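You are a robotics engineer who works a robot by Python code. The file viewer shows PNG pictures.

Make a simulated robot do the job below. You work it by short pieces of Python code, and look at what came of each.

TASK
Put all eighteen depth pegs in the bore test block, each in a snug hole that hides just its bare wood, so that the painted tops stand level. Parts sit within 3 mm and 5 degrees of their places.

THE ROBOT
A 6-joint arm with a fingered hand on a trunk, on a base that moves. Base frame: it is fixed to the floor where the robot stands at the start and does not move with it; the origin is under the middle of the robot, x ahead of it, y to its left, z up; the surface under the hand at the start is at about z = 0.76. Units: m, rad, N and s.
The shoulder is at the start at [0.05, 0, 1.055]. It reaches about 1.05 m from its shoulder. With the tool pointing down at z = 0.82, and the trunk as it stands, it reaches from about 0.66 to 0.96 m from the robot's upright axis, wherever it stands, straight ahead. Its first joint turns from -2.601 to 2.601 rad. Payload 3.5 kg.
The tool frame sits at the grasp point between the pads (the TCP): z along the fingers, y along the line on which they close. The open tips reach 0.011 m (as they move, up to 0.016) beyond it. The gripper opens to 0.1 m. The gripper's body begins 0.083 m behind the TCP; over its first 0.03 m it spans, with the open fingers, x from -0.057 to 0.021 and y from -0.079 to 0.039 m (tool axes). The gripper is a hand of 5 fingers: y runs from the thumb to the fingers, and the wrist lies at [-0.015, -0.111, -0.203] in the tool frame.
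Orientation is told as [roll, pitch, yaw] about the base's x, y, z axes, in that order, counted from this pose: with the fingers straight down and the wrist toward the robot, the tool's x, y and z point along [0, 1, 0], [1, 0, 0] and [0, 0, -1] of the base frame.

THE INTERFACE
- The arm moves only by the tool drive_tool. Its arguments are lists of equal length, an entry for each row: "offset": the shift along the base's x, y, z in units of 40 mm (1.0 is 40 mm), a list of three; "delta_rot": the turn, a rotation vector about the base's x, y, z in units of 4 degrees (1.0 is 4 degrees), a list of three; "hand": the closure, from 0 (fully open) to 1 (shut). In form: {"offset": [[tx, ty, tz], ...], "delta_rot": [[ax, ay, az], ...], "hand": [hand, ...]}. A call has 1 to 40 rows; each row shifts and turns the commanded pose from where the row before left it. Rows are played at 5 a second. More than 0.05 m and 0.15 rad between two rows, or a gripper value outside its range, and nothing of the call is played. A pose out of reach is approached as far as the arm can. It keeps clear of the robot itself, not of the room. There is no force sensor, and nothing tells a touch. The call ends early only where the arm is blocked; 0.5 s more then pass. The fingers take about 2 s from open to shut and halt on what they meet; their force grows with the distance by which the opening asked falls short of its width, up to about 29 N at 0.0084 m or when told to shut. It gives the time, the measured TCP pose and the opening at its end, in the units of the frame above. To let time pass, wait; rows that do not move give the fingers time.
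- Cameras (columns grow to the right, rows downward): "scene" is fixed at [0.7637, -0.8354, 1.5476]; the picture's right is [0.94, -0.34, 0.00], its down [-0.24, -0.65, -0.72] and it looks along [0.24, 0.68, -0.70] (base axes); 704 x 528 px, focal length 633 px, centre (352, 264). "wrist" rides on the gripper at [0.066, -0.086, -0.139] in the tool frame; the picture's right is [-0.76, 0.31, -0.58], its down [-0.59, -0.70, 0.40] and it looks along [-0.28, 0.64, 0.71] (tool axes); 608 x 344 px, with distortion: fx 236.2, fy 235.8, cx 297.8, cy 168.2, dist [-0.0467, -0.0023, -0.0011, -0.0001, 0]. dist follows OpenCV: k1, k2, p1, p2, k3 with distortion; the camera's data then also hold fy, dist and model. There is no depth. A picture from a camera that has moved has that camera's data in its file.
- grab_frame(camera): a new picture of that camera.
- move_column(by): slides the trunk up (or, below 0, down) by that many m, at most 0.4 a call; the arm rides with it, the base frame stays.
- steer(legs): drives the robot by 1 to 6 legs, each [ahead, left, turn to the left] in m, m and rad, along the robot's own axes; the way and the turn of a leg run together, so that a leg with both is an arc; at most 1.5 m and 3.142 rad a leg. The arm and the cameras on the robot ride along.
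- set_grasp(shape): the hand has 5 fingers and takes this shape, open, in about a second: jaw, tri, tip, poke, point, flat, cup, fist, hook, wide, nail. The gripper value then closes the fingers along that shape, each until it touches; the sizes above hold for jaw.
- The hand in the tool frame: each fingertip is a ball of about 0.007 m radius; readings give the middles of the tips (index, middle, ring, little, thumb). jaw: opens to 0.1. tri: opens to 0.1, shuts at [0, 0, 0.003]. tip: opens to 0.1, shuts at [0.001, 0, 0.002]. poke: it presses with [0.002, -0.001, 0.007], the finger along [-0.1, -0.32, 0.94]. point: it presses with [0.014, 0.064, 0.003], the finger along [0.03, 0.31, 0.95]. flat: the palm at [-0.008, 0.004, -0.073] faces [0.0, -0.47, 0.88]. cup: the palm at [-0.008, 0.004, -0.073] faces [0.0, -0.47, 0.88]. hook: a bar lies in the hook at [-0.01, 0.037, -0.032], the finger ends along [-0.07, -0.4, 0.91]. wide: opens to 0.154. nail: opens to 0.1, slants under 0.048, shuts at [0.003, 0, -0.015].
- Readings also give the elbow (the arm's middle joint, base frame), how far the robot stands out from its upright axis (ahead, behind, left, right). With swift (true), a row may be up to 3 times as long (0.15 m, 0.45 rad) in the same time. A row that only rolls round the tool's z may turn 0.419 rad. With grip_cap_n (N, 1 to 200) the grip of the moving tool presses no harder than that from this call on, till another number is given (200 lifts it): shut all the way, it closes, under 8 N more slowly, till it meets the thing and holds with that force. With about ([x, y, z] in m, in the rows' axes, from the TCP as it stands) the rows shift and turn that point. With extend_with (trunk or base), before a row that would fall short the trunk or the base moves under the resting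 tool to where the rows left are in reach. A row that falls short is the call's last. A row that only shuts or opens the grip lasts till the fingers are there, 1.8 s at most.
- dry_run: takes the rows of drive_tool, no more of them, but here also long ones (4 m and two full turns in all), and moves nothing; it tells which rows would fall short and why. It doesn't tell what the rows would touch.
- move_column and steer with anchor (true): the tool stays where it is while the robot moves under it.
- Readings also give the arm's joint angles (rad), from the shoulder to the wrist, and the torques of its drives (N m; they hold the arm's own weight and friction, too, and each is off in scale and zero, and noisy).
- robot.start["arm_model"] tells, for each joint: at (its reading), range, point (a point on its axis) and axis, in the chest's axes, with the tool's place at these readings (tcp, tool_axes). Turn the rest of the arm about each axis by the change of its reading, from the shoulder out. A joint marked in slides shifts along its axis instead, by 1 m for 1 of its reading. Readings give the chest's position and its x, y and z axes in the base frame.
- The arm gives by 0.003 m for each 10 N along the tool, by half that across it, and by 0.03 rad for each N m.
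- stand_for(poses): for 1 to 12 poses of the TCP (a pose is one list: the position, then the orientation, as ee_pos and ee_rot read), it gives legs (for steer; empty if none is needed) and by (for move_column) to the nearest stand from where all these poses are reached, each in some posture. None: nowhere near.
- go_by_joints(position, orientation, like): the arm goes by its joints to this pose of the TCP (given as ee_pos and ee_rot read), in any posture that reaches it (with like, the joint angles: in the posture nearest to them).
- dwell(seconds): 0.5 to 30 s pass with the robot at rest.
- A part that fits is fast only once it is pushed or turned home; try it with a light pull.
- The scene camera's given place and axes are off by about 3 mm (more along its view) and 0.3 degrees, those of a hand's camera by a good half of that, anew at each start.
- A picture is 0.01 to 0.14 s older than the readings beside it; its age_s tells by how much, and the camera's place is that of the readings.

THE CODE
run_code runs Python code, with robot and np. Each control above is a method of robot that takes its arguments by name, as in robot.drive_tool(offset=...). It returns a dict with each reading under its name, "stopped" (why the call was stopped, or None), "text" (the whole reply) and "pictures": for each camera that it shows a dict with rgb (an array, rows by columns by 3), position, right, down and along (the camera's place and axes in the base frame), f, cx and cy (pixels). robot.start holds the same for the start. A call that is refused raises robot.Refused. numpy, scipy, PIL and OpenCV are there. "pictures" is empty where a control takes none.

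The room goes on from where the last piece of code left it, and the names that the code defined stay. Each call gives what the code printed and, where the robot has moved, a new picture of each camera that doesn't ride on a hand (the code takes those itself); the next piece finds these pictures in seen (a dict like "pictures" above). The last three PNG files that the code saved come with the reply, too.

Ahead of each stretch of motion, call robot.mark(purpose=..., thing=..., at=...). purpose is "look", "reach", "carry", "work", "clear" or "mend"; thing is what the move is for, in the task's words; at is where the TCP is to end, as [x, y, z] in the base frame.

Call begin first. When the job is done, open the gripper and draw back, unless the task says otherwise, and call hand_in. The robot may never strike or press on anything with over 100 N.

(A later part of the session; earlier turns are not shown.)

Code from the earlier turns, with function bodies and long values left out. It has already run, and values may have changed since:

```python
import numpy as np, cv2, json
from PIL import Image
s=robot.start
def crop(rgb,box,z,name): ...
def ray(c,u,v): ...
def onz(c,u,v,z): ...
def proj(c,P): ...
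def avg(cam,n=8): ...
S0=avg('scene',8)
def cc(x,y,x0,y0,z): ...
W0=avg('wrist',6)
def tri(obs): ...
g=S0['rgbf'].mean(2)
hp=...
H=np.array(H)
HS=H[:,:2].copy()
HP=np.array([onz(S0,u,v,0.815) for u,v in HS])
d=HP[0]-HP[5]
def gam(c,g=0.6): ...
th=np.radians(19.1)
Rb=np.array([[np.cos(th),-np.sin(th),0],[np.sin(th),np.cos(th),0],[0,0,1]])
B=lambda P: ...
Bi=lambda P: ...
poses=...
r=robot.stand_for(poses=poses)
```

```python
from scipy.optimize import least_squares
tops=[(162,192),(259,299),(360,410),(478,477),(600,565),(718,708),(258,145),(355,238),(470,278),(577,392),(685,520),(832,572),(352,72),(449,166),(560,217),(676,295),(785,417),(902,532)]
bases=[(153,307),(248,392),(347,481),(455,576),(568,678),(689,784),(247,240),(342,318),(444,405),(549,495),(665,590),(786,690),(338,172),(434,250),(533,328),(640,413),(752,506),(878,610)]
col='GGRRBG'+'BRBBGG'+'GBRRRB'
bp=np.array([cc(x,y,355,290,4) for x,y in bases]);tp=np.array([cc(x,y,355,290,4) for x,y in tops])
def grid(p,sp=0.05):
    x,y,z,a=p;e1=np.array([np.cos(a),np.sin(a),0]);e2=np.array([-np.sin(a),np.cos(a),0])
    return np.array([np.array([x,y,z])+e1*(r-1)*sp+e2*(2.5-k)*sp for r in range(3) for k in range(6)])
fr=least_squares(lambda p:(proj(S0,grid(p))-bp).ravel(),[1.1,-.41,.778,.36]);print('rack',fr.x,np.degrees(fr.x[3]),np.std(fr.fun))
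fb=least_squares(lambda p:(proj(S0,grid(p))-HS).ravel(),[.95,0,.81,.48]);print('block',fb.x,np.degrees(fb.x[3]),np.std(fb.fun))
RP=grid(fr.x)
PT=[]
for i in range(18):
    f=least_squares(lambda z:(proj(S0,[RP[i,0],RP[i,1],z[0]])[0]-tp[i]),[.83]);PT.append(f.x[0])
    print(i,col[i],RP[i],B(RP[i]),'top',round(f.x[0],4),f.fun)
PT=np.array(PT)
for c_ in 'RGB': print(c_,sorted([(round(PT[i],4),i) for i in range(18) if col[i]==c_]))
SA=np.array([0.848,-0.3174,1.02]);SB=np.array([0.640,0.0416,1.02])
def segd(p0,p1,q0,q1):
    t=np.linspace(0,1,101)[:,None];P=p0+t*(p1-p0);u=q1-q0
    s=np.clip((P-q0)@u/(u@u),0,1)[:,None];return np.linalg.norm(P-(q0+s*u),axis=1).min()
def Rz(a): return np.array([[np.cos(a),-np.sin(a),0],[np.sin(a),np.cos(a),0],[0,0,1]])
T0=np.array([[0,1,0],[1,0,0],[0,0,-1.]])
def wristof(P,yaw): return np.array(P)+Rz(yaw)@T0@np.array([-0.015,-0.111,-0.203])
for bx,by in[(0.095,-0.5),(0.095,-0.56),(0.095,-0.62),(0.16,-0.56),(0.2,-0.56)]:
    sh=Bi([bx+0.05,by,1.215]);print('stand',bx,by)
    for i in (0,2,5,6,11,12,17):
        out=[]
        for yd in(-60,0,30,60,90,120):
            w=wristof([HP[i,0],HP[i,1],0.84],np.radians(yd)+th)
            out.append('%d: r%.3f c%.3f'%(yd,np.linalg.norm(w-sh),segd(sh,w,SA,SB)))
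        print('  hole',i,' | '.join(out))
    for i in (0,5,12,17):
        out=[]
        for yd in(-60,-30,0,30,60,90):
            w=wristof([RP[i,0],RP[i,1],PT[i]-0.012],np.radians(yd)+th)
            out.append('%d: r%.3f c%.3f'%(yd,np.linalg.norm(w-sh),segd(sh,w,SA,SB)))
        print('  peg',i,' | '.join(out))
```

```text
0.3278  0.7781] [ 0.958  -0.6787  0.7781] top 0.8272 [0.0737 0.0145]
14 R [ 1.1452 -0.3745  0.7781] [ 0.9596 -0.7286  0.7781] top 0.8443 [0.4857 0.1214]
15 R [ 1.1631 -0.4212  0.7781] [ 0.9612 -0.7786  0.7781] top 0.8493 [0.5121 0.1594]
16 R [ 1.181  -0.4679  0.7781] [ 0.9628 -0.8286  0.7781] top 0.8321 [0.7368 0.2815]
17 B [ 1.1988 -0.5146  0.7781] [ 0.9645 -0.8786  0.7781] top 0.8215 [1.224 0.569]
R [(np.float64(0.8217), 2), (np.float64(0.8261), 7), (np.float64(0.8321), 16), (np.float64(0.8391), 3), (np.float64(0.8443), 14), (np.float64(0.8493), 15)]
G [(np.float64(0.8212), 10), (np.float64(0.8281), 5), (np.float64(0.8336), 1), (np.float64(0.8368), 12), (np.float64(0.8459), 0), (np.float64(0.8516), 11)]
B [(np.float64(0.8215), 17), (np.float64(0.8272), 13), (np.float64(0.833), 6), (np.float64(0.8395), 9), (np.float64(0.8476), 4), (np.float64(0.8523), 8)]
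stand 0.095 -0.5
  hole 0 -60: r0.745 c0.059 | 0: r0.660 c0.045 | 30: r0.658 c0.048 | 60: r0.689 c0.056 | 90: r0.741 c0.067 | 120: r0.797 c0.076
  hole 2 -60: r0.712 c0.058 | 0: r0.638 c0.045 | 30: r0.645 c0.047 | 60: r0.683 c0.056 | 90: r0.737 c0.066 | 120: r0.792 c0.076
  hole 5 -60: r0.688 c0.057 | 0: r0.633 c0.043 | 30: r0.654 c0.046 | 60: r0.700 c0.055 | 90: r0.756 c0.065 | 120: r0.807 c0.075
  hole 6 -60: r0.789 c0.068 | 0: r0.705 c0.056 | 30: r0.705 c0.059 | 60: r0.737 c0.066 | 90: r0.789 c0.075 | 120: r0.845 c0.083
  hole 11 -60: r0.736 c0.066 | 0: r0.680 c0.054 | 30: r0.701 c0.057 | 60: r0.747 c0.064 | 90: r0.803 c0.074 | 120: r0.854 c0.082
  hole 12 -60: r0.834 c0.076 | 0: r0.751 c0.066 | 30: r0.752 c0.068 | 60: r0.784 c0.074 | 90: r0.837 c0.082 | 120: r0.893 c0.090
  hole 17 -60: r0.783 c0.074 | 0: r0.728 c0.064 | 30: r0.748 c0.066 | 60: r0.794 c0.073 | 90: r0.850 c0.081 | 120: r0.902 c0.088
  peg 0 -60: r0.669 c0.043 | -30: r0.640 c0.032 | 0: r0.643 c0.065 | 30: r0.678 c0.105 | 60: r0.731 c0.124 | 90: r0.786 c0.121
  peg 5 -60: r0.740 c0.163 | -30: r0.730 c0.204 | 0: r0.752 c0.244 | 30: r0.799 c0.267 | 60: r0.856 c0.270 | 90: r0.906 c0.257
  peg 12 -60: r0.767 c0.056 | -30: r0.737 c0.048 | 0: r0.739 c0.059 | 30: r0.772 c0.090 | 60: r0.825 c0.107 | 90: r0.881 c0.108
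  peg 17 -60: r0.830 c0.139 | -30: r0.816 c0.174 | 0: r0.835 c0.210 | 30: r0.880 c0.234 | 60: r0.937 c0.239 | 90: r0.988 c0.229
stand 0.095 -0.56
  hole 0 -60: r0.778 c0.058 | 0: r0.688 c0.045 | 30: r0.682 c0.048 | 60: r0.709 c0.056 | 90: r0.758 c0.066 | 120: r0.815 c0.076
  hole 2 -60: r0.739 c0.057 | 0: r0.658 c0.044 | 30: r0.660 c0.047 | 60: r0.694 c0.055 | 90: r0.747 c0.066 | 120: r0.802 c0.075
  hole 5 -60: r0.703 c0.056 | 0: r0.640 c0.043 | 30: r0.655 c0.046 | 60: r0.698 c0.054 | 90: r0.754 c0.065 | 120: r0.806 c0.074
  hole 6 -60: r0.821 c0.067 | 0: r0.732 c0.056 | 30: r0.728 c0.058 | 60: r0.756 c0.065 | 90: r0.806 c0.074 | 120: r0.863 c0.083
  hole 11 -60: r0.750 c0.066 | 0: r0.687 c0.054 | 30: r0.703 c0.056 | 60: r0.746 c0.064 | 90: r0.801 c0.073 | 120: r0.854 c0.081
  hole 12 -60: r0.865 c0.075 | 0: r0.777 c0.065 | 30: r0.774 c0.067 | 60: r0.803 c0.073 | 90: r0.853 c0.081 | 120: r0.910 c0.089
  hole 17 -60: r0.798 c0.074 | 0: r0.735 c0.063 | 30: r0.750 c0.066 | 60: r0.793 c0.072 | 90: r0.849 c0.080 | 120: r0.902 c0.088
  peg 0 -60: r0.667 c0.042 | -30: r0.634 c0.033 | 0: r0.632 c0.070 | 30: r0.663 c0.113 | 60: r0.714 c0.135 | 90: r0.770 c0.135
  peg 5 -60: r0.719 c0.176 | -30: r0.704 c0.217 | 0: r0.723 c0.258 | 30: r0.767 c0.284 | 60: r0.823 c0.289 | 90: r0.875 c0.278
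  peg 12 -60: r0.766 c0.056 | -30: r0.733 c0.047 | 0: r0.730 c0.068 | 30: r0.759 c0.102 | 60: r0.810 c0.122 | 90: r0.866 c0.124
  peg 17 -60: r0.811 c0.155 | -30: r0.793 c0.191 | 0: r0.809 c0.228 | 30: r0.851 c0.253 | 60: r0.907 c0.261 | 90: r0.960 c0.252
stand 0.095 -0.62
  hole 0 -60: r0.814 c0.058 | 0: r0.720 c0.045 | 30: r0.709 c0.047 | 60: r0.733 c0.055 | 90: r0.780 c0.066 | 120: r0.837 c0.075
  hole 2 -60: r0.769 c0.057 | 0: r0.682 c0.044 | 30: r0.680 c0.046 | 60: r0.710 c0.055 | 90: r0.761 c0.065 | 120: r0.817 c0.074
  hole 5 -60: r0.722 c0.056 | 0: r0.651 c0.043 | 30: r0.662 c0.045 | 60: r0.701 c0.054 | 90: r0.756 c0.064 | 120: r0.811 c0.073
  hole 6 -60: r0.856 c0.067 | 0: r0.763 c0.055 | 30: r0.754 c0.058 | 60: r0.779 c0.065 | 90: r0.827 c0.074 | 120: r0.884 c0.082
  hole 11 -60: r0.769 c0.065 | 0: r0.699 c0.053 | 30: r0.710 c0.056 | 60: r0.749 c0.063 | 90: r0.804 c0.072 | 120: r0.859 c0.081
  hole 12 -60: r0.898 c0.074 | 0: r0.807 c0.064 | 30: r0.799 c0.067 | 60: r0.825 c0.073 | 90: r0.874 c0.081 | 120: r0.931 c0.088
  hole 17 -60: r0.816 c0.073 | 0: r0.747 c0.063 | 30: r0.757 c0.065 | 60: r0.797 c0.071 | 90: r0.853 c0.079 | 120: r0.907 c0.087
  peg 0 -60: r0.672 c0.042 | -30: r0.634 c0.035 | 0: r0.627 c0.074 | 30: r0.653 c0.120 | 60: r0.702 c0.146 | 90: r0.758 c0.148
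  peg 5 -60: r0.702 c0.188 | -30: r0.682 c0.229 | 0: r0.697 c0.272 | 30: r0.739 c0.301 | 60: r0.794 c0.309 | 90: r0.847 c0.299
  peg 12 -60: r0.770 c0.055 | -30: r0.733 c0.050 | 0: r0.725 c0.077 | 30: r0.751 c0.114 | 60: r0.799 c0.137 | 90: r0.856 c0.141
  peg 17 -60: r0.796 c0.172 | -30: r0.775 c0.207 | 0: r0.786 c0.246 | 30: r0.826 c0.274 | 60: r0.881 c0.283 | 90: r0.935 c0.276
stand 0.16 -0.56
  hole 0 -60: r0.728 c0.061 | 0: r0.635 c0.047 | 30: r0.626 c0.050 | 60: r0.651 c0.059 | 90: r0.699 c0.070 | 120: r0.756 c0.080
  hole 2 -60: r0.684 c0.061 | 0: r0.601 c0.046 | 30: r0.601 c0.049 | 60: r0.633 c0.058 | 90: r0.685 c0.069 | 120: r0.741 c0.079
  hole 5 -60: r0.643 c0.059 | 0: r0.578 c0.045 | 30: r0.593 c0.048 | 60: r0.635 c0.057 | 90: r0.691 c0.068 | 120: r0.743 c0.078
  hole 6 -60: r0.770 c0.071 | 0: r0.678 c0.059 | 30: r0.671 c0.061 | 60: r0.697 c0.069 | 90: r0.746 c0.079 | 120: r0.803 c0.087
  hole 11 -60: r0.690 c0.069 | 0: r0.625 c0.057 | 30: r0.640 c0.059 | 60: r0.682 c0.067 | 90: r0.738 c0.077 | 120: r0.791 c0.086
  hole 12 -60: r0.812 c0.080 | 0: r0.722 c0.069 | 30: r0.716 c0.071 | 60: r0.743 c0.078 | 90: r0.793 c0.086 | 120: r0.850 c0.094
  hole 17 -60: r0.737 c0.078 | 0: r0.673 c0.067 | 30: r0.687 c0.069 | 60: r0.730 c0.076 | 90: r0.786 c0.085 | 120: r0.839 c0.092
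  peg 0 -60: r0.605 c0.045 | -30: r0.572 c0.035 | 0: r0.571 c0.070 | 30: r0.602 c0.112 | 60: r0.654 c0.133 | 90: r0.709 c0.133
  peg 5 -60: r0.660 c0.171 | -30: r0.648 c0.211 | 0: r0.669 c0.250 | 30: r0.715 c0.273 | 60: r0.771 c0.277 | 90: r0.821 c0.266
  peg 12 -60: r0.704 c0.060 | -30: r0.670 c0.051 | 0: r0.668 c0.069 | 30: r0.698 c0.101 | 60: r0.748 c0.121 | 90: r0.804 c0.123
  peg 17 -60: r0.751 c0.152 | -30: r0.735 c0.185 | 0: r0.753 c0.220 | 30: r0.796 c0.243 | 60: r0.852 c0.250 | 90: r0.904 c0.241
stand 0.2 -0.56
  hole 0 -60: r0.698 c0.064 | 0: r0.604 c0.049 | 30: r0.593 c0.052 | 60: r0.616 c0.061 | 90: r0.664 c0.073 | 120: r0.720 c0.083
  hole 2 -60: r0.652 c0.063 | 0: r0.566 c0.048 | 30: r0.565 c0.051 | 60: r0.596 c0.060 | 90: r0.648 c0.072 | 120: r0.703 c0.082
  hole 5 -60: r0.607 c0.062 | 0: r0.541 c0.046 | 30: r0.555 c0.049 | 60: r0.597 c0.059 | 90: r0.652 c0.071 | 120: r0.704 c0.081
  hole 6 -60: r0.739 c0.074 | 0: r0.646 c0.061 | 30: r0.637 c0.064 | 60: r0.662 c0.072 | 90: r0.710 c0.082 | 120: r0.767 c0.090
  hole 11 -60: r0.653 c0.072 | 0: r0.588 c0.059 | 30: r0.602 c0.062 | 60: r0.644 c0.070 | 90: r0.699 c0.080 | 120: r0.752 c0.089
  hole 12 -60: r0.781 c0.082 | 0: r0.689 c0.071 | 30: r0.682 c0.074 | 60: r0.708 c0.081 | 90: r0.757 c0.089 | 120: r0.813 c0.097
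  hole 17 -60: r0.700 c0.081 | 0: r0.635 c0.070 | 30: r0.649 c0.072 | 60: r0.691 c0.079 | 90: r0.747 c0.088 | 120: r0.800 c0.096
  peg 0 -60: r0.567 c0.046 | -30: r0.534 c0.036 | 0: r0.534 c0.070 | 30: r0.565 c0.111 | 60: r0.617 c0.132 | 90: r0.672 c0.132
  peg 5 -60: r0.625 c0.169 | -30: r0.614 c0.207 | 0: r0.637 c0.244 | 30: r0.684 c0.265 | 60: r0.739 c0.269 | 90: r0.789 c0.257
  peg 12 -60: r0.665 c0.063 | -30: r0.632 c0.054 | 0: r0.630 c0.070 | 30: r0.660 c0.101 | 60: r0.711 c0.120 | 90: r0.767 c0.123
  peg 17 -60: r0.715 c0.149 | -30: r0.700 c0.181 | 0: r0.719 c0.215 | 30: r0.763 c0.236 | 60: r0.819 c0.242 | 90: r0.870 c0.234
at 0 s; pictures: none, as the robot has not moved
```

```python
print(fr.x,np.degrees(fr.x[3]),np.std(fr.fun),fb.x,np.degrees(fb.x[3]),np.std(fb.fun))
p0=np.array(s['ee_pos']);sh0=np.array([0.0503,0,1.0554])
for x in (0.925,0.935,0.94,0.945,0.95,0.96):
    P=np.array([x,0.015,0.675]);w=wristof(P,0)
    r=robot.dry_run(offset=[list((P-p0)/0.04)],delta_rot=[[0,0,0]],hand=[0])
    print(x,np.linalg.norm(w-sh0),r['text'][:400])
```

```text
[ 1.1075 -0.4157  0.7781  0.3657] 20.952648663983908 0.41129141879152487 [ 0.9492 -0.0002  0.8098  0.4875] 27.92987433190411 0.11207105417570973
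0.925 0.7840334495415358 every row is in reach
fingertips at the last pose, as now bent (base frame): [[0.981, 0.021, 0.675], [0.983, 0.004, 0.671], [0.983, -0.013, 0.675], [0.979, -0.028, 0.696], [0.868, 0.015, 0.672]]
0.935 0.7937773302381468 every row is in reach
fingertips at the last pose, as now bent (base frame): [[0.991, 0.021, 0.675], [0.993, 0.004, 0.671], [0.993, -0.013, 0.675], [0.989, -0.028, 0.696], [0.878, 0.015, 0.672]]
0.94 0.7986516449616816 every row is in reach
fingertips at the last pose, as now bent (base frame): [[0.996, 0.021, 0.675], [0.998, 0.004, 0.671], [0.998, -0.013, 0.675], [0.994, -0.028, 0.696], [0.883, 0.015, 0.672]]
0.945 0.8035275041963404 every row is in reach
fingertips at the last pose, as now bent (base frame): [[1.001, 0.021, 0.675], [1.003, 0.004, 0.671], [1.003, -0.013, 0.675], [0.999, -0.028, 0.696], [0.888, 0.015, 0.672]]
0.95 0.8084048799951667 every row is in reach
fingertips at the last pose, as now bent (base frame): [[1.006, 0.021, 0.675], [1.008, 0.004, 0.671], [1.008, -0.013, 0.675], [1.004, -0.028, 0.696], [0.893, 0.015, 0.672]]
0.96 0.8181640727873596 would fall short: row 1 (row 1: joint 3 at its end (1 is at the shoulder); short by 0.004 m and 0.0 rad; the last pose is in reach with the trunk moved by -0.05 m; with extend_with the robot looks for a place from which the rows are in reach)
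fingertips at the last pose, as now bent (base frame): [[1.016, 0.021, 0.675], [1.018, 0.004, 0.671], [1.018, -0.013, 0.675], [1.014, -0.028, 0.696], [0.903,
at 0 s; pictures: scene
```

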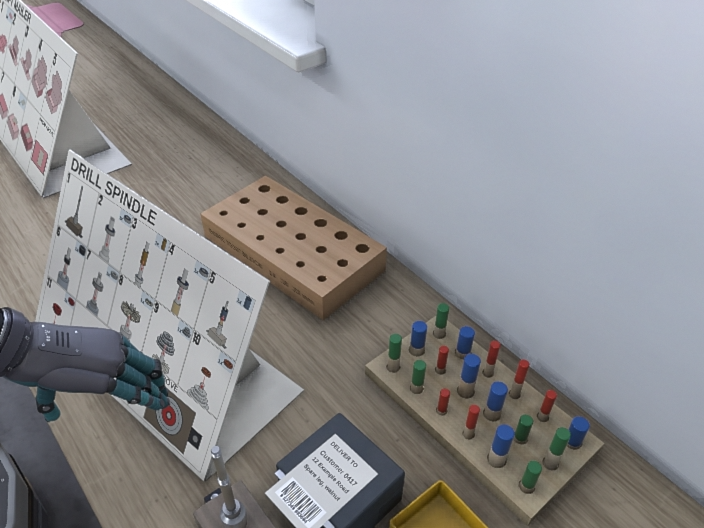

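```python
LOG=[]
def show(r,keys=('stopped','time','ee_pos','ee_rot','opening','fingertips','joint angles','joint torques','elbow','trunk travel left (down, up)','robot x, y, heading','stands out','chest position')):
    global last
    last=r;LOG.append({k:v for k,v in r.items() if k!='pictures'})
    for k in keys:
        if k in r: print(k,r[k])
tgt=Bi([0.095,-0.575,0]);a=th
V=np.array([[np.sin(a)/a,-(1-np.cos(a))/a],[(1-np.cos(a))/a,np.sin(a)/a]])
leg=np.linalg.solve(V,tgt[:2]);print(tgt,leg)
end=tgt+Rz(a)@np.array([0.6452,-0.3663,1.118])
robot.mark(purpose='reach',thing='depth pegs',at=[float(x) for x in end])
r=robot.move_column(by=0.16);show(r)
if r['stopped'] is None and r['ee_pos'][2]>1.09:
    r=robot.steer(legs=[[float(leg[0]),float(leg[1]),float(a)]]);show(r);print(r['text'])
    W1=avg('wrist',6);W1['r']=LOG[-1];crop(W1['rgb'],(0,0,608,344),2,'a.png')
```

```text
[ 0.2779 -0.5123  0.    ] [ 0.19   -0.5538]
stopped None
time 2.5
ee_pos [0.6457, -0.3673, 1.1176]
ee_rot [0.0, -0.001, 0.0]
opening 0.0999
fingertips [[0.0061, 0.055, 0.0005], [-0.0109, 0.057, 0.0038], [-0.0282, 0.0578, 0.0002], [-0.0424, 0.0535, -0.0208], [-0.0001, -0.0583, 0.0033]]
joint angles [0.667, 1.74, 0.0, 0.147, 0.405, -1.232, -0.702]
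joint torques [-0.92, 12.06, -0.34, 3.6, 0.68, 0.41, 0.07]
elbow [0.4548, -0.3192, 1.3033]
trunk travel left (down, up) [-0.71, 0.0]
robot x, y, heading [-0.0004, 0.0009, -0.005]
stands out [0.716, 0.31, 0.31, 0.434]
chest position [-0.0008, -0.0009, 1.215]
stopped None
time 5.8
ee_pos [1.0042, -0.6497, 1.1187]
ee_rot [0.0, -0.004, 0.325]
opening 0.0999
fingertips [[0.0061, 0.055, 0.0005], [-0.0109, 0.057, 0.0038], [-0.0282, 0.0578, 0.0002], [-0.0424, 0.0535, -0.0208], [-0.0001, -0.0583, 0.0033]]
joint angles [0.667, 1.742, 0.0, 0.147, 0.405, -1.234, -0.702]
joint torques [0.02, 11.97, -0.12, 3.89, 0.67, 0.57, 0.04]
elbow [0.8107, -0.6698, 1.3024]
trunk travel left (down, up) [-0.71, 0.0]
robot x, y, heading [0.2756, -0.5069, 0.327]
stands out [0.716, 0.342, 0.31, 0.433]
chest position [0.2742, -0.5081, 1.2147]
time: 5.8
ee_pos: [1.0042, -0.6497, 1.1187]
ee_rot: [0.0, -0.004, 0.325]
opening: 0.0999
shape: jaw
fingertips: [[0.0061, 0.055, 0.0005], [-0.0109, 0.057, 0.0038], [-0.0282, 0.0578, 0.0002], [-0.0424, 0.0535, -0.0208], [-0.0001, -0.0583, 0.0033]]
joint angles: [0.667, 1.742, 0.0, 0.147, 0.405, -1.234, -0.702]
joint torques: [0.02, 11.97, -0.12, 3.89, 0.67, 0.57, 0.04]
elbow: [0.8107, -0.6698, 1.3024]
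trunk travel left (down, up): [-0.71, 0.0]
robot x, y, heading: [0.2756, -0.5069, 0.327]
stands out: [0.716, 0.342, 0.31, 0.433]
chest position: [0.2742, -0.5081, 1.2147]
chest axes: [[0.9478, 0.3187, 0.001], [-0.3187, 0.9478, -0.0003], [-0.001, 0.0, 1.0]]
at 6 s; pictures: scene, a.png
```

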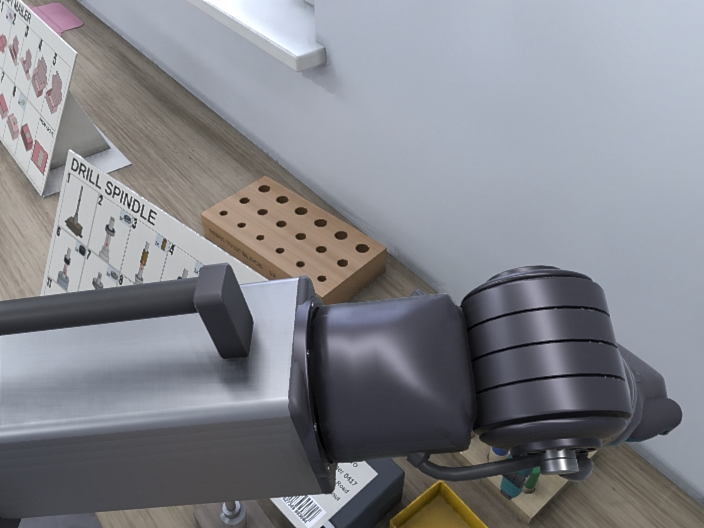

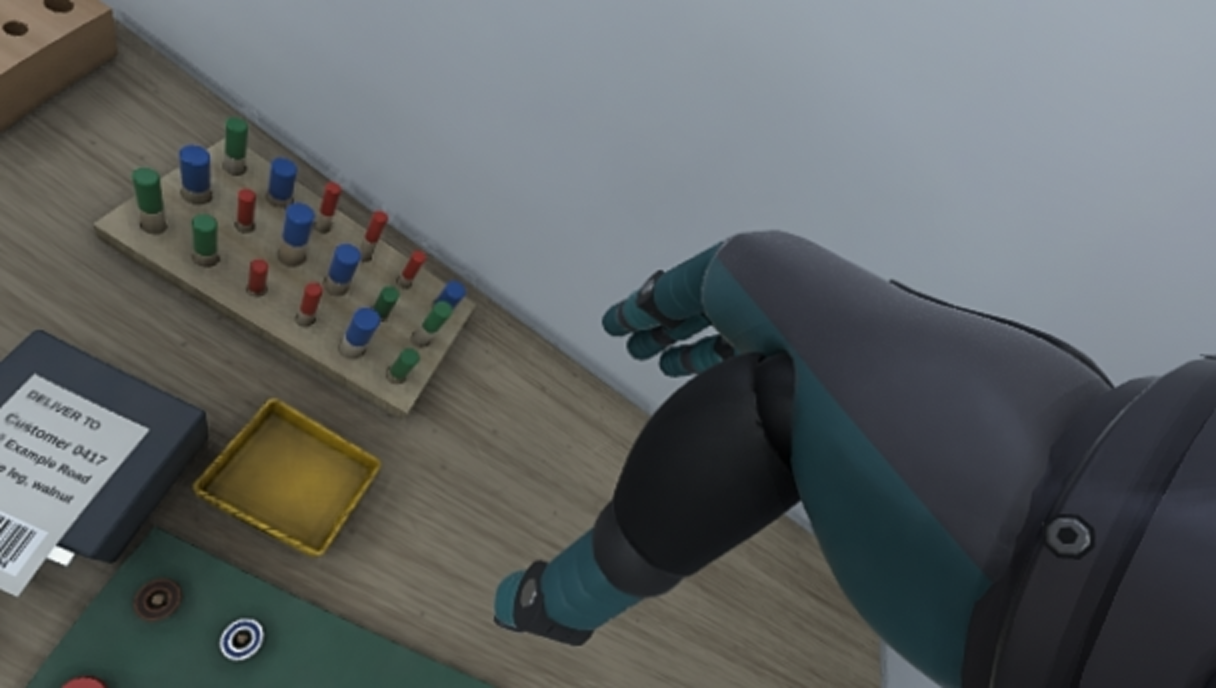

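```python
S1=avg('scene',4)
AM=s['arm_model']
from scipy.spatial.transform import Rotation as Ro
def fk(q,chest_p,chest_ax):
    # returns list of (R,t) transforms per joint in chest frame applied to rest geometry, and base-frame mapper
    R=np.eye(3);t=np.zeros(3);out=[]
    for j in range(7):
        ax=np.array(AM['axis'][j]);pt=np.array(AM['point'][j]);d=q[j]-AM['at'][j]
        if np.linalg.norm(ax)>0:
            ax=ax/np.linalg.norm(ax)
            if AM['slides'][j]: t=t+R@(ax*d)
            else:
                Rj=Ro.from_rotvec(ax*d).as_matrix();t=t+R@(pt-Rj@pt);R=R@Rj
        out.append((R.copy(),t.copy()))
    C=np.array(chest_ax).T;cp=np.array(chest_p)
    return [(C@R,C@t+cp) for R,t in out]
F=fk(last['joint angles'],last['chest position'],last['chest axes'])
ap=lambda F,j,p:F[j][0]@np.array(p)+F[j][1]
sh=ap(F,1,AM['point'][1]);el=ap(F,3,AM['point'][3]);wc=ap(F,5,AM['point'][5]);print(sh,el,wc,ap(F,6,AM['tcp']),B(sh))
u=(wc-sh)/np.linalg.norm(wc-sh);l=np.cross([0,0,1],u);l/=np.linalg.norm(l);up=np.cross(u,l)
im=cv2.resize(S1['rgb'],None,fx=2,fy=2)
for h,c_ in((0.03,(255,0,0)),(0.035,(0,255,0)),(0.04,(0,0,255))):
    for a_,b_ in((1,1),(-1,1),(-1,-1)):
        P=[el+u*t+l*h*a_+up*h*b_ for t in(-0.16,0)]
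        q=(proj(S1,P)*2).astype(int);cv2.line(im,tuple(map(int,q[0])),tuple(map(int,q[1])),c_,1)
q=proj(S1,wc)[0]*2;zc=(wc-S1['position'])@S1['along']
for rr in(0.03,0.04,0.05):cv2.circle(im,(int(q[0]),int(q[1])),int(rr/zc*632.6*2),(255,255,0),1)
Image.fromarray(im).save('a.png')
```

```text
[ 0.3223 -0.4917  1.2151] [ 0.8113 -0.6662  1.3051] [ 0.9041 -0.6993  1.3221] [ 1.0048 -0.6498  1.1192] [ 0.1436 -0.5701  1.2151]
at 6 s; pictures: a.png
```

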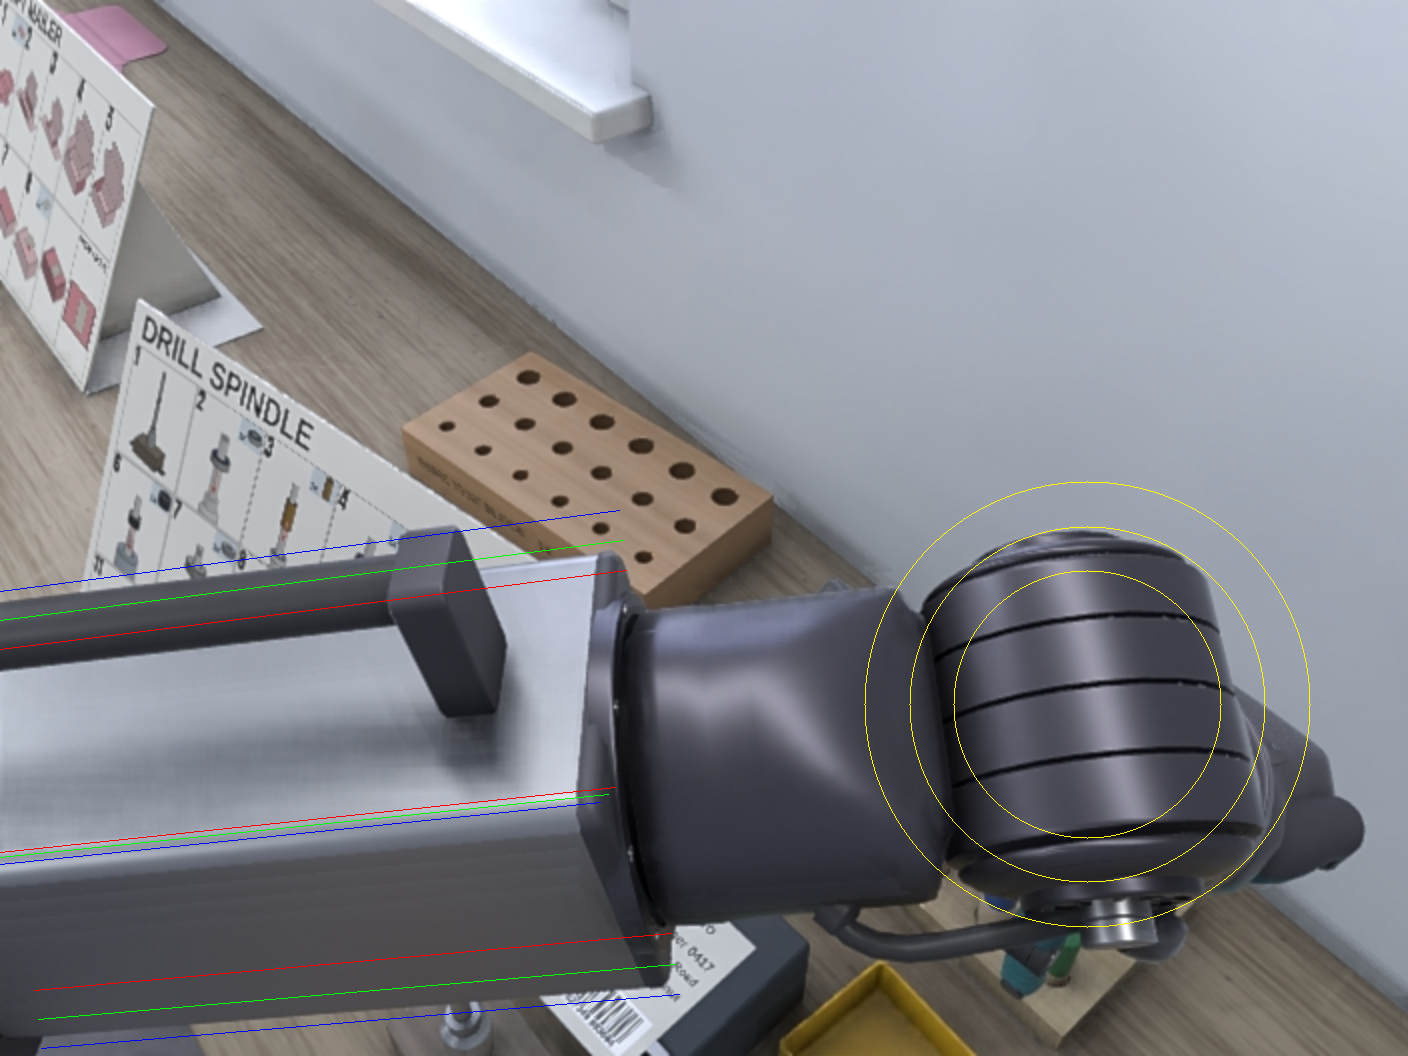

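```python
robot.mark(purpose='reach',thing='depth pegs',at=[1.09,-0.39,0.84])
r=robot.set_grasp(shape='tri');show(r)
W2=avg('wrist',6);W2['r']=LOG[-1];crop(W2['rgb'],(0,0,608,344),2,'a.png')
crop(gam(W2,0.8),(35,50,250,215),5,'b.png')
print({k:v for k,v in W2.items() if k not in('rgb','rgbf','r')})
```

```text
stopped None
time 6.7
ee_pos [1.0044, -0.6502, 1.1184]
ee_rot [0.0, -0.004, 0.325]
opening 0.0997
fingertips [[0.0088, 0.0551, 0.0004], [-0.0092, 0.0567, 0.0034], [-0.0245, -0.0162, -0.0377], [-0.0351, -0.013, -0.0403], [-0.0001, -0.0583, 0.0033]]
joint angles [0.667, 1.74, 0.0, 0.147, 0.405, -1.232, -0.702]
joint torques [-0.67, 12.45, -0.55, 3.88, 0.65, 0.45, 0.06]
elbow [0.8107, -0.6698, 1.3024]
trunk travel left (down, up) [-0.71, 0.0]
robot x, y, heading [0.2754, -0.5066, 0.327]
stands out [0.716, 0.342, 0.31, 0.434]
chest position [0.2745, -0.5083, 1.2147]
{'position': array([ 0.9019, -0.6156,  1.2579]), 'right': array([ 0.5309, -0.6204,  0.5774]), 'down': array([-0.4799, -0.7816, -0.3985]), 'along': array([ 0.6985, -0.0655, -0.7126]), 'f': 236.2, 'cx': 297.8, 'cy': 168.2, 'fy': 235.8, 'dist': array([-0.0467, -0.0023, -0.0011, -0.0001,  0.    ]), 'model': 'radial', 'age_s': 0.034, 'sd': np.float64(2.365217971383438)}
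at 7 s; pictures: scene, a.png, b.png
```

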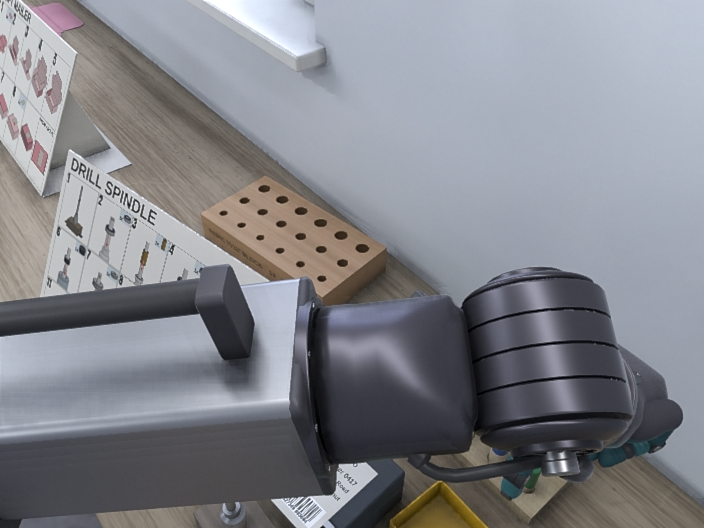

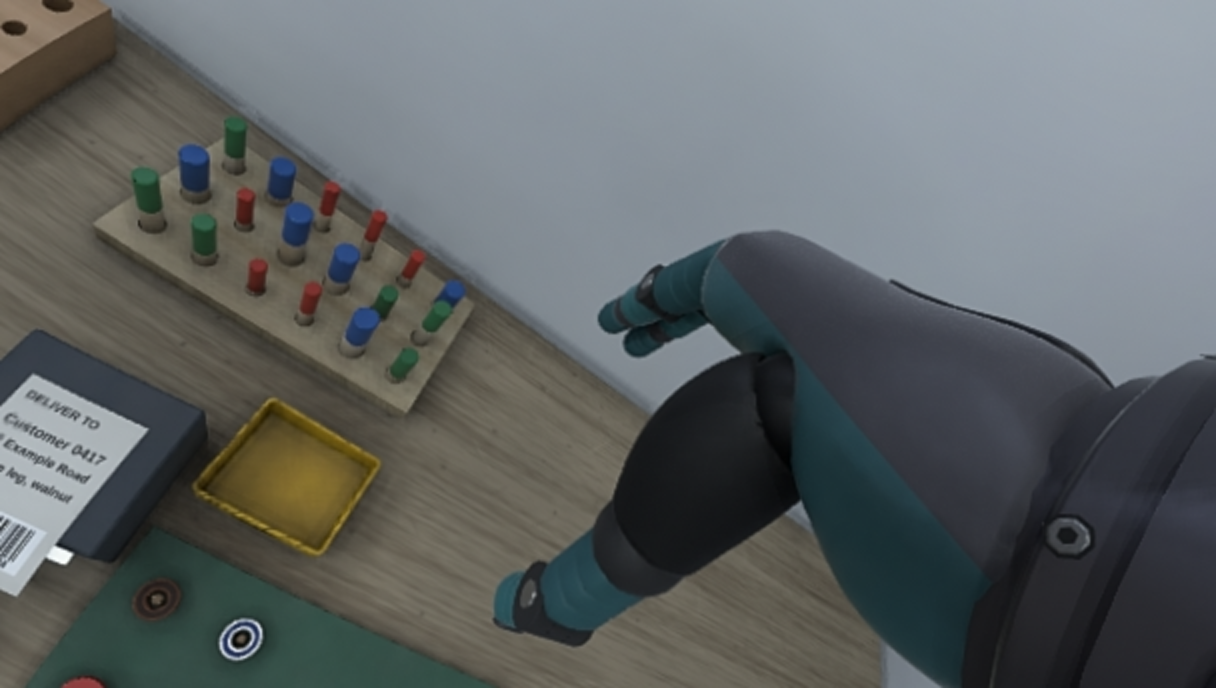

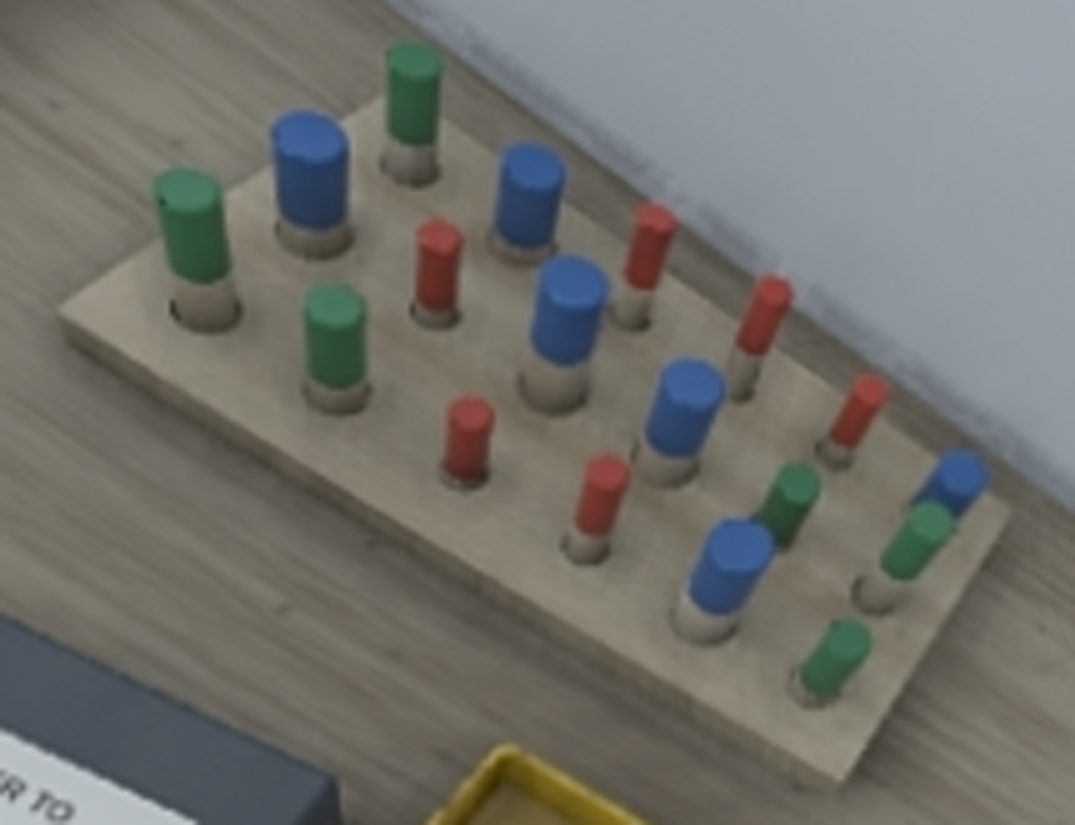

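```python
from scipy.ndimage import map_coordinates, gaussian_filter
def camadj(c,d):
    # d: 3 translation (camera axes) + 3 rotation (camera axes)
    A=np.array([c['right'],c['down'],c['along']],float).T
    U,_,Vt=np.linalg.svd(A);A=U@Vt
    A2=A@Ro.from_rotvec(d[3:6]).as_matrix()
    o=dict(c);o['position']=np.array(c['position'])+A@np.array(d[:3]);o['right'],o['down'],o['along']=A2.T
    return o
def basis(ax):
    ax=np.array(ax,float);ax=ax/np.linalg.norm(ax);e1=np.cross([0,1,0],ax);e1/=np.linalg.norm(e1);return e1,np.cross(ax,e1),ax
def cylpts(cp,top,ax,r,specs):
    # specs: list of (kind,s0,s1,n); s = distance below the top along the axis. returns points and tangents
    e1,e2,ax=basis(ax);v=np.array(cp)-top;vx,vy=v@e1,v@e2;D=np.hypot(vx,vy);a0=np.arctan2(vy,vx);b=np.arccos(min(r/D,1))
    P=[];T=[]
    for kind,s0,s1,n in specs:
        if kind in('L','Rr'):
            a=a0+(b if kind=='L' else -b);ss=np.linspace(s0,s1,n)[:,None]
            P.append(top-ax*ss+r*(np.cos(a)*e1+np.sin(a)*e2));T.append(np.tile(ax,(n,1)))
        else:
            if kind=='near': a=a0+np.linspace(-1,1,n)*b*s1
            elif kind=='far': a=a0+np.pi+np.linspace(-1,1,n)*(np.pi-b)*s1
            else: a=a0+np.linspace(0,2*np.pi,n,endpoint=False)
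            a=a[:,None];P.append(top-ax*s0+r*(np.cos(a)*e1+np.sin(a)*e2));T.append(-np.sin(a)*e1+np.cos(a)*e2)
    return np.vstack(P),np.vstack(T)
def normals(c,P,T):
    q=proj(c,P);t=proj(c,P+T*1e-4)-q;t/=np.linalg.norm(t,axis=1)[:,None];return q,np.stack([t[:,1],-t[:,0]],1)
def samp(img,q):
    return np.stack([map_coordinates(img[...,k],[q[...,1],q[...,0]],order=1,mode='nearest') for k in range(img.shape[2])],-1)
def findedge(img,q,n,w=2.5):
    ts=np.arange(-w-1.5,w+1.51,0.25);Q=q[:,None,:]+ts[None,:,None]*n[:,None,:]
    tn=np.stack([-n[:,1],n[:,0]],1)[:,None,:]
    v=(samp(img,Q)*2+samp(img,Q+0.7*tn)+samp(img,Q-0.7*tn))/4
    from scipy.ndimage import gaussian_filter1d
    g=np.linalg.norm(gaussian_filter1d(v,2.2,axis=1,order=1),axis=2)*4
    gw=g*np.exp(-0.5*(ts/(1.2*w))**2);gw[:,np.abs(ts)>w]=0
    k=np.clip(gw.argmax(1),1,len(ts)-2);I=np.arange(len(k))
    for _ in range(3):
        k=np.clip(k+(g[I,k+1]>g[I,k])*1-((g[I,k-1]>g[I,k])&(g[I,k+1]<=g[I,k]))*1,1,len(ts)-2)
    a,b,c_=g[I,k-1],g[I,k],g[I,k+1];den=a-2*b+c_;off=np.where(den<-1e-9,0.5*(a-c_)/np.minimum(den,-1e-9),0)
    t=ts[k]+np.clip(off,-1,1)*0.25
    ok=(np.abs(t)<w)&(q[:,0]>3)&(q[:,1]>3)&(q[:,0]<img.shape[1]-4)&(q[:,1]<img.shape[0]-4)
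    return q+t[:,None]*n,b*ok
def occl(cp,P,cyls,m=0.0015):
    # cyls: list of (x,y,z0,z1,r) upright
    hid=np.zeros(len(P),bool);d=np.array(cp)-P
    for x,y,z0,z1,r in cyls:
        t0=np.clip((z0-P[:,2])/d[:,2],0,1);t1=np.clip((z1+m-P[:,2])/d[:,2],0,1)
        t=np.clip(((x-P[:,0])*d[:,0]+(y-P[:,1])*d[:,1])/(d[:,0]**2+d[:,1]**2),t0,t1)
        hid|=(np.hypot(P[:,0]+t*d[:,0]-x,P[:,1]+t*d[:,1]-y)<r+m)&(t1>t0)
    return hid
RAD={'R':0.007,'G':0.009,'B':0.011}
LEV={}
for c_ in 'RGB':
    for k,(z,i) in enumerate(sorted([(PT[i],i) for i in range(18) if col[i]==c_])): LEV[i]=k
PEG=np.array([[RP[i,0],RP[i,1],0.8215+0.006*LEV[i]] for i in range(18)])
def drawpts(c,pts,box,z,name,g=0.8):
    x0,y0,x1,y1=[int(v) for v in box];x0=max(x0,0);y0=max(y0,0)
    im=cv2.resize(gam(c,g)[y0:y1,x0:x1],None,fx=z,fy=z,interpolation=cv2.INTER_CUBIC)
    for q,cl in pts:
        for u,v in q: cv2.circle(im,(int(round((u-x0+.5)*z-.5)),int(round((v-y0+.5)*z-.5))),1,cl,-1)
    if name: Image.fromarray(im).save(name)
    return im
PL=0.04
def pegspec(pl): return [('far',0.0003,0.9,9),('L',0.003,pl-0.003,8),('Rr',0.003,pl-0.003,8),('near',pl,0.75,7)]
for nm,c,box,z in(('a.png',S0,(355,290,615,528),4),('b.png',W2,(35,50,250,215),5)):
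    drawpts(c,[(proj(c,cylpts(c['position'],PEG[i],[0,0,1],RAD[col[i]],pegspec(PL))[0]),(255,255,0)) for i in range(18)],box,z,nm)
print(LEV)
```

```text
{2: 0, 7: 1, 16: 2, 3: 3, 14: 4, 15: 5, 10: 0, 5: 1, 1: 2, 12: 3, 0: 4, 11: 5, 17: 0, 13: 1, 6: 2, 9: 3, 4: 4, 8: 5}
at 7 s; pictures: a.png, b.png
```

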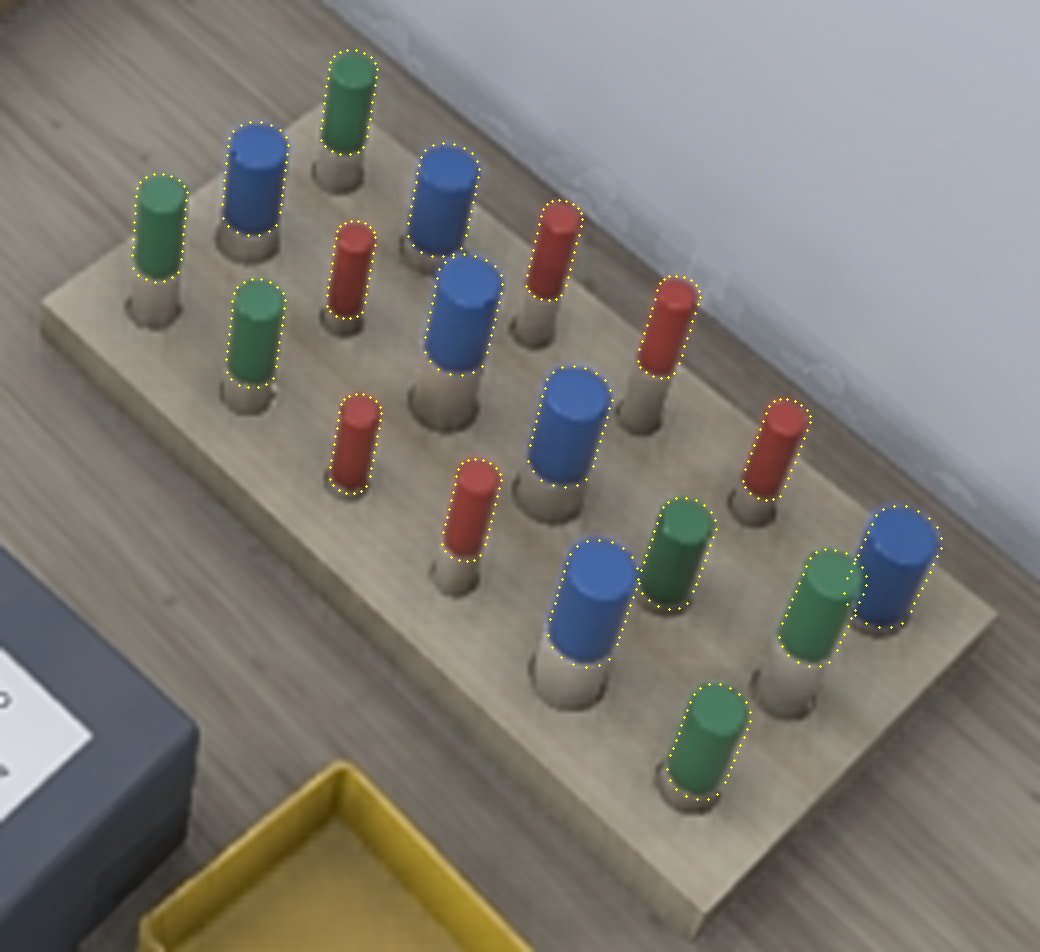

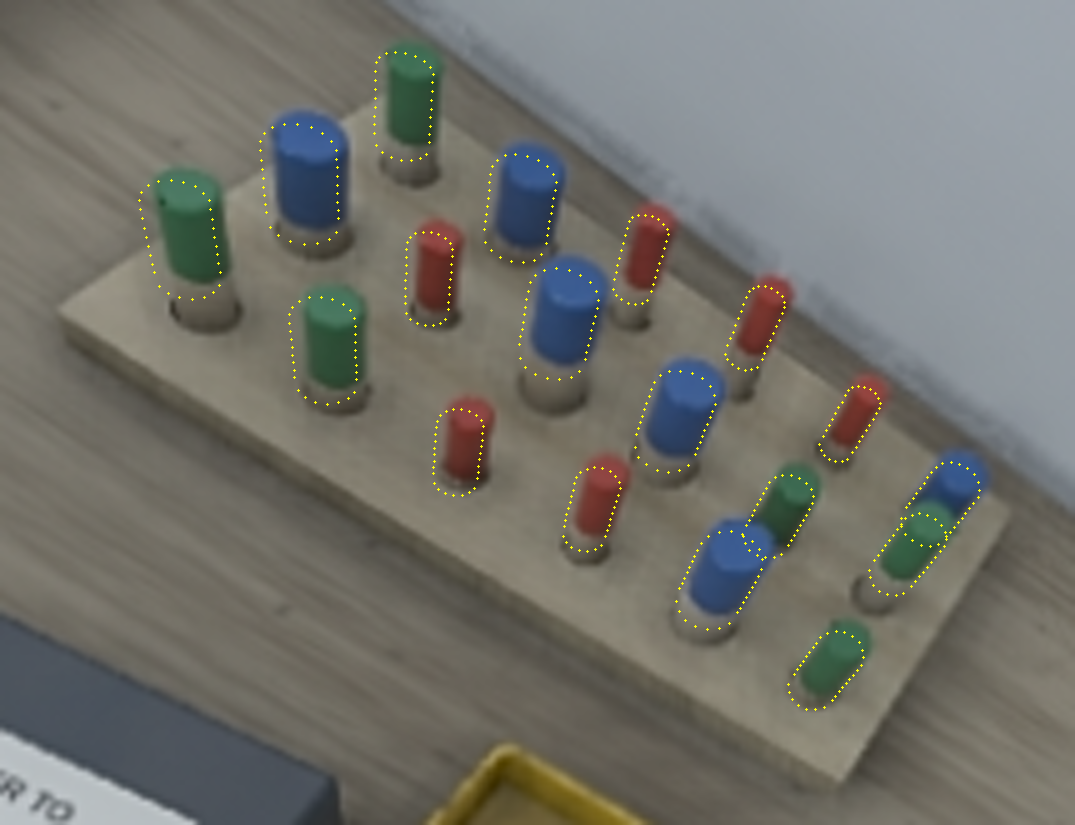

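```python
from scipy.interpolate import PchipInterpolator
SH=sh.copy()
CMD=np.array([1.0043,-0.650,1.1185,0.325]); HAND=0.0
def Rtool(yaw): return Rz(yaw)@T0
sn=np.array([0.865,0.501,0]);su=(SB-SA)/np.linalg.norm(SB-SA);sd_=np.array([*( -0.5*sn[:2]),-0.866])
def dsign(P):
    P=np.atleast_2d(P)-SA;a=np.clip(P@su,0,0.42);b=np.clip(P@sd_,0,0.297)
    return np.linalg.norm(P-a[:,None]*su-b[:,None]*sd_,axis=1)
HSPH=np.array([[-0.015,-0.111,-0.203,0.05],[-0.015,-0.075,-0.155,0.042],[-0.015,-0.04,-0.115,0.04],[0.066,-0.086,-0.139,0.035],[-0.046,0.015,-0.07,0.014],[0.011,0.028,-0.06,0.014],[-0.01,0.03,-0.06,0.014],[0.008,0.035,-0.02,0.009],[-0.009,0.037,-0.02,0.009],[0,-0.04,-0.04,0.02]])
def clear(p):
    w=wristof(p[:3],p[3]);r=np.linalg.norm(w-SH);u=(w-SH)/r;l=np.cross([0,0,1],u);l/=np.linalg.norm(l);up=np.cross(u,l)
    t=np.linspace(0.2,r-0.09,60)[:,None];h=np.where(t>r-0.33,0.039,0.046)
    A=np.vstack([SH+u*t-up*h+l*h*k for k in(-1,-.5,0,.5,1)]+[SH+u*t+l*h*k for k in(-1,1)])
    ca=dsign(A).min()
    cb=(dsign(SH+u*np.linspace(0.2,r,80)[:,None])-0.04).min()
    Hs=p[:3]+HSPH[:,:3]@Rtool(p[3]).T
    return dict(r=r,arm=min(ca,cb+0.004),hand=(dsign(Hs)-HSPH[:,3]).min(),wall=(1.026-B(Hs)[:,0]-HSPH[:,3]).min())
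def mkpath(wps,v=0.036,w=0.11,acc=0.014,blend=0.03,v_end=None):
    W=np.array([CMD]+[np.array(x,float) for x in wps]);sc=np.array([1,1,1,v/w])
    X=W*sc;keep=np.r_[True,np.linalg.norm(np.diff(X,axis=0),axis=1)>1e-6];X=X[keep]
    if len(X)<2: return W[-1:]
    pts=[X[0]]
    for k in range(1,len(X)-1):
        a,b=X[k-1]-X[k],X[k+1]-X[k];la,lb=np.linalg.norm(a),np.linalg.norm(b)
        bl=blend[k-1] if np.ndim(blend) else blend
        p0=X[k]+a/la*min(bl,la*(0.9 if k==1 else 0.5));p2=X[k]+b/lb*min(bl,lb*(0.9 if k==len(X)-2 else 0.5))
        for t in np.linspace(0,1,15): pts.append((1-t)**2*p0+2*t*(1-t)*X[k]+t*t*p2)
    pts.append(X[-1]);pts=np.array(pts);S=np.r_[0,np.cumsum(np.linalg.norm(np.diff(pts,axis=0),axis=1))];L=S[-1]
    ss=np.linspace(0,L,2001);mid=(ss[1:]+ss[:-1])/2
    vv=np.minimum(v,np.minimum(np.sqrt(2*acc*mid),np.sqrt(2*(v_end or acc)*(L-mid))));tt=np.r_[0,np.cumsum(np.diff(ss)/vv)]
    n=max(1,int(np.ceil(tt[-1])));sk=np.interp(np.arange(1,n+1)*tt[-1]/n,tt,ss)
    return np.stack([np.interp(sk,S,pts[:,k]) for k in range(4)],1)/sc
def check(path):
    full=np.vstack([CMD,path]);fine=np.vstack([full,(full[1:]+full[:-1])/2]);cs=[clear(p) for p in fine]
    return dict(n=len(path),r=round(max(c['r'] for c in cs),4),**{k:round(float(min(c[k] for c in cs)),4) for k in('arm','hand','wall')})
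def rows(path,hand):
    d=np.diff(np.vstack([CMD,path]),axis=0)
    hand=np.full(len(path),hand) if np.ndim(hand)==0 else np.array(hand)
    return dict(offset=(d[:,:3]/0.04).tolist(),delta_rot=[[0,0,float(np.degrees(x)/4)] for x in d[:,3]],hand=[float(h) for h in hand])
def play(path,hand=None,quiet=False,**kw):
    global CMD,HAND,last
    hand=HAND if hand is None else hand
    ck=check(path)
    assert ck['r']<0.808 and ck['arm']>0.010 and ck['hand']>0.015 and ck['wall']>0.008,ck
    rw=rows(path,hand);r=robot.drive_tool(**rw,**kw)
    CMD=np.array(path[-1],float).copy();HAND=rw['hand'][-1];last=r
    LOG.append({**{k:v for k,v in r.items() if k!='pictures'},'cmd':CMD.copy(),'hand':HAND})
    if not quiet or r['stopped']: print('t',r['time'],'stop',r['stopped'],'cmd',CMD,'err mm',np.round((np.array(r['ee_pos'])-CMD[:3])*1000,1),'rot',np.round(np.array(r['ee_rot'])-[0,0,CMD[3]],3),'open',r['opening'],'chest z',r['chest position'][2])
    if r['stopped']: print(r['text']);raise RuntimeError('stopped')
    return r
PIC=[]
def wpic(n=5,tag=''):
    c=avg('wrist',n);c['r']=LOG[-1];c['tag']=tag;c['rgbf']=c['rgbf'].astype(np.float32);PIC.append(c);return c
yaw=th+np.radians(-12)
goal=np.r_[PEG[8,:2],PEG[8,2]+0.04,yaw]
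path=mkpath([goal+[-0.02,-0.03,0.06,0],goal],blend=0.05);print(path,check(path))
print(robot.dry_run(**rows(path,0.68))['text'])
```

```text
[[ 1.0061 -0.6444  1.1144  0.3201]
 [ 1.0112 -0.6287  1.1029  0.3062]
 [ 1.0194 -0.6038  1.0846  0.2842]
 [ 1.0281 -0.5771  1.065   0.2606]
 [ 1.0368 -0.5504  1.0454  0.237 ]
 [ 1.0455 -0.5237  1.0258  0.2134]
 [ 1.0542 -0.497   1.0063  0.1899]
 [ 1.0629 -0.4703  0.9867  0.1663]
 [ 1.0717 -0.4443  0.9662  0.1442]
 [ 1.0813 -0.4216  0.9417  0.1297]
 [ 1.0905 -0.4045  0.9154  0.1242]
 [ 1.0964 -0.3955  0.8978  0.1239]
 [ 1.0985 -0.3924  0.8915  0.1239]] {'n': 13, 'r': np.float64(0.6824), 'arm': 0.0977, 'hand': 0.1213, 'wall': 0.0715}
every row is in reach
fingertips at the last pose, as now bent (base frame): [[1.153, -0.377, 0.891], [1.157, -0.395, 0.887], [1.086, -0.42, 0.928], [1.09, -0.429, 0.931], [1.041, -0.4, 0.888]]
at 7 s; pictures: scene
```

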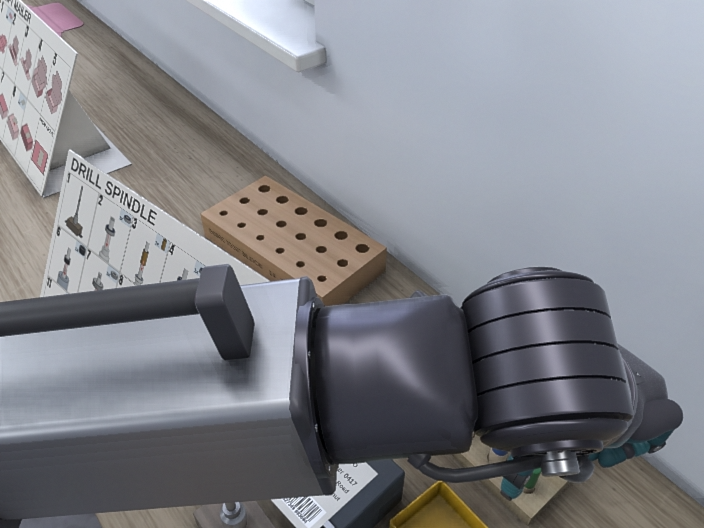

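```python
W2['tag']='w2';PIC.append(W2)
robot.mark(purpose='reach',thing='longest blue depth peg',at=[float(PEG[8,0]),float(PEG[8,1]),0.843])
goal=np.r_[PEG[8,:2]+[0.002,0.001],PEG[8,2]+0.035,yaw]
path=mkpath([goal+[-0.02,-0.03,0.06,0],goal],blend=0.05)
r=play(path,np.minimum(0.68,np.linspace(0.08,0.9,len(path))));show(r)
W3=wpic(6,'hover8');S2=avg('scene',4);S2['r']=LOG[-1]
crop(gam(W3,.8),(0,0,608,344),2,'a.png')
crop(gam(S2,.8),(330,130,630,430),3,'b.png')
```

```text
t 9.7 stop None cmd [ 1.1005 -0.3914  0.8865  0.1239] err mm [ 0.3 -1.7 -0.3] rot [-0.001 -0.002  0.   ] open 0.0312 chest z 1.2147
stopped None
time 9.7
ee_pos [1.1008, -0.3931, 0.8862]
ee_rot [-0.001, -0.002, 0.124]
opening 0.0312
fingertips [[0.0085, 0.0228, 0.0036], [-0.0076, 0.0227, 0.0028], [-0.0221, -0.017, -0.0406], [-0.0329, -0.0164, -0.0493], [-0.0002, -0.0242, 0.0032]]
joint angles [0.216, 1.384, 0.0, 0.204, 0.012, -0.737, -0.023]
joint torques [-0.31, 13.13, -0.48, -5.51, 0.21, 0.71, 0.05]
elbow [0.893, -0.4311, 1.1067]
trunk travel left (down, up) [-0.71, 0.0]
robot x, y, heading [0.2754, -0.5066, 0.327]
stands out [0.874, 0.342, 0.31, 0.316]
chest position [0.2747, -0.5076, 1.2147]
at 10 s; pictures: scene, a.png, b.png
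```

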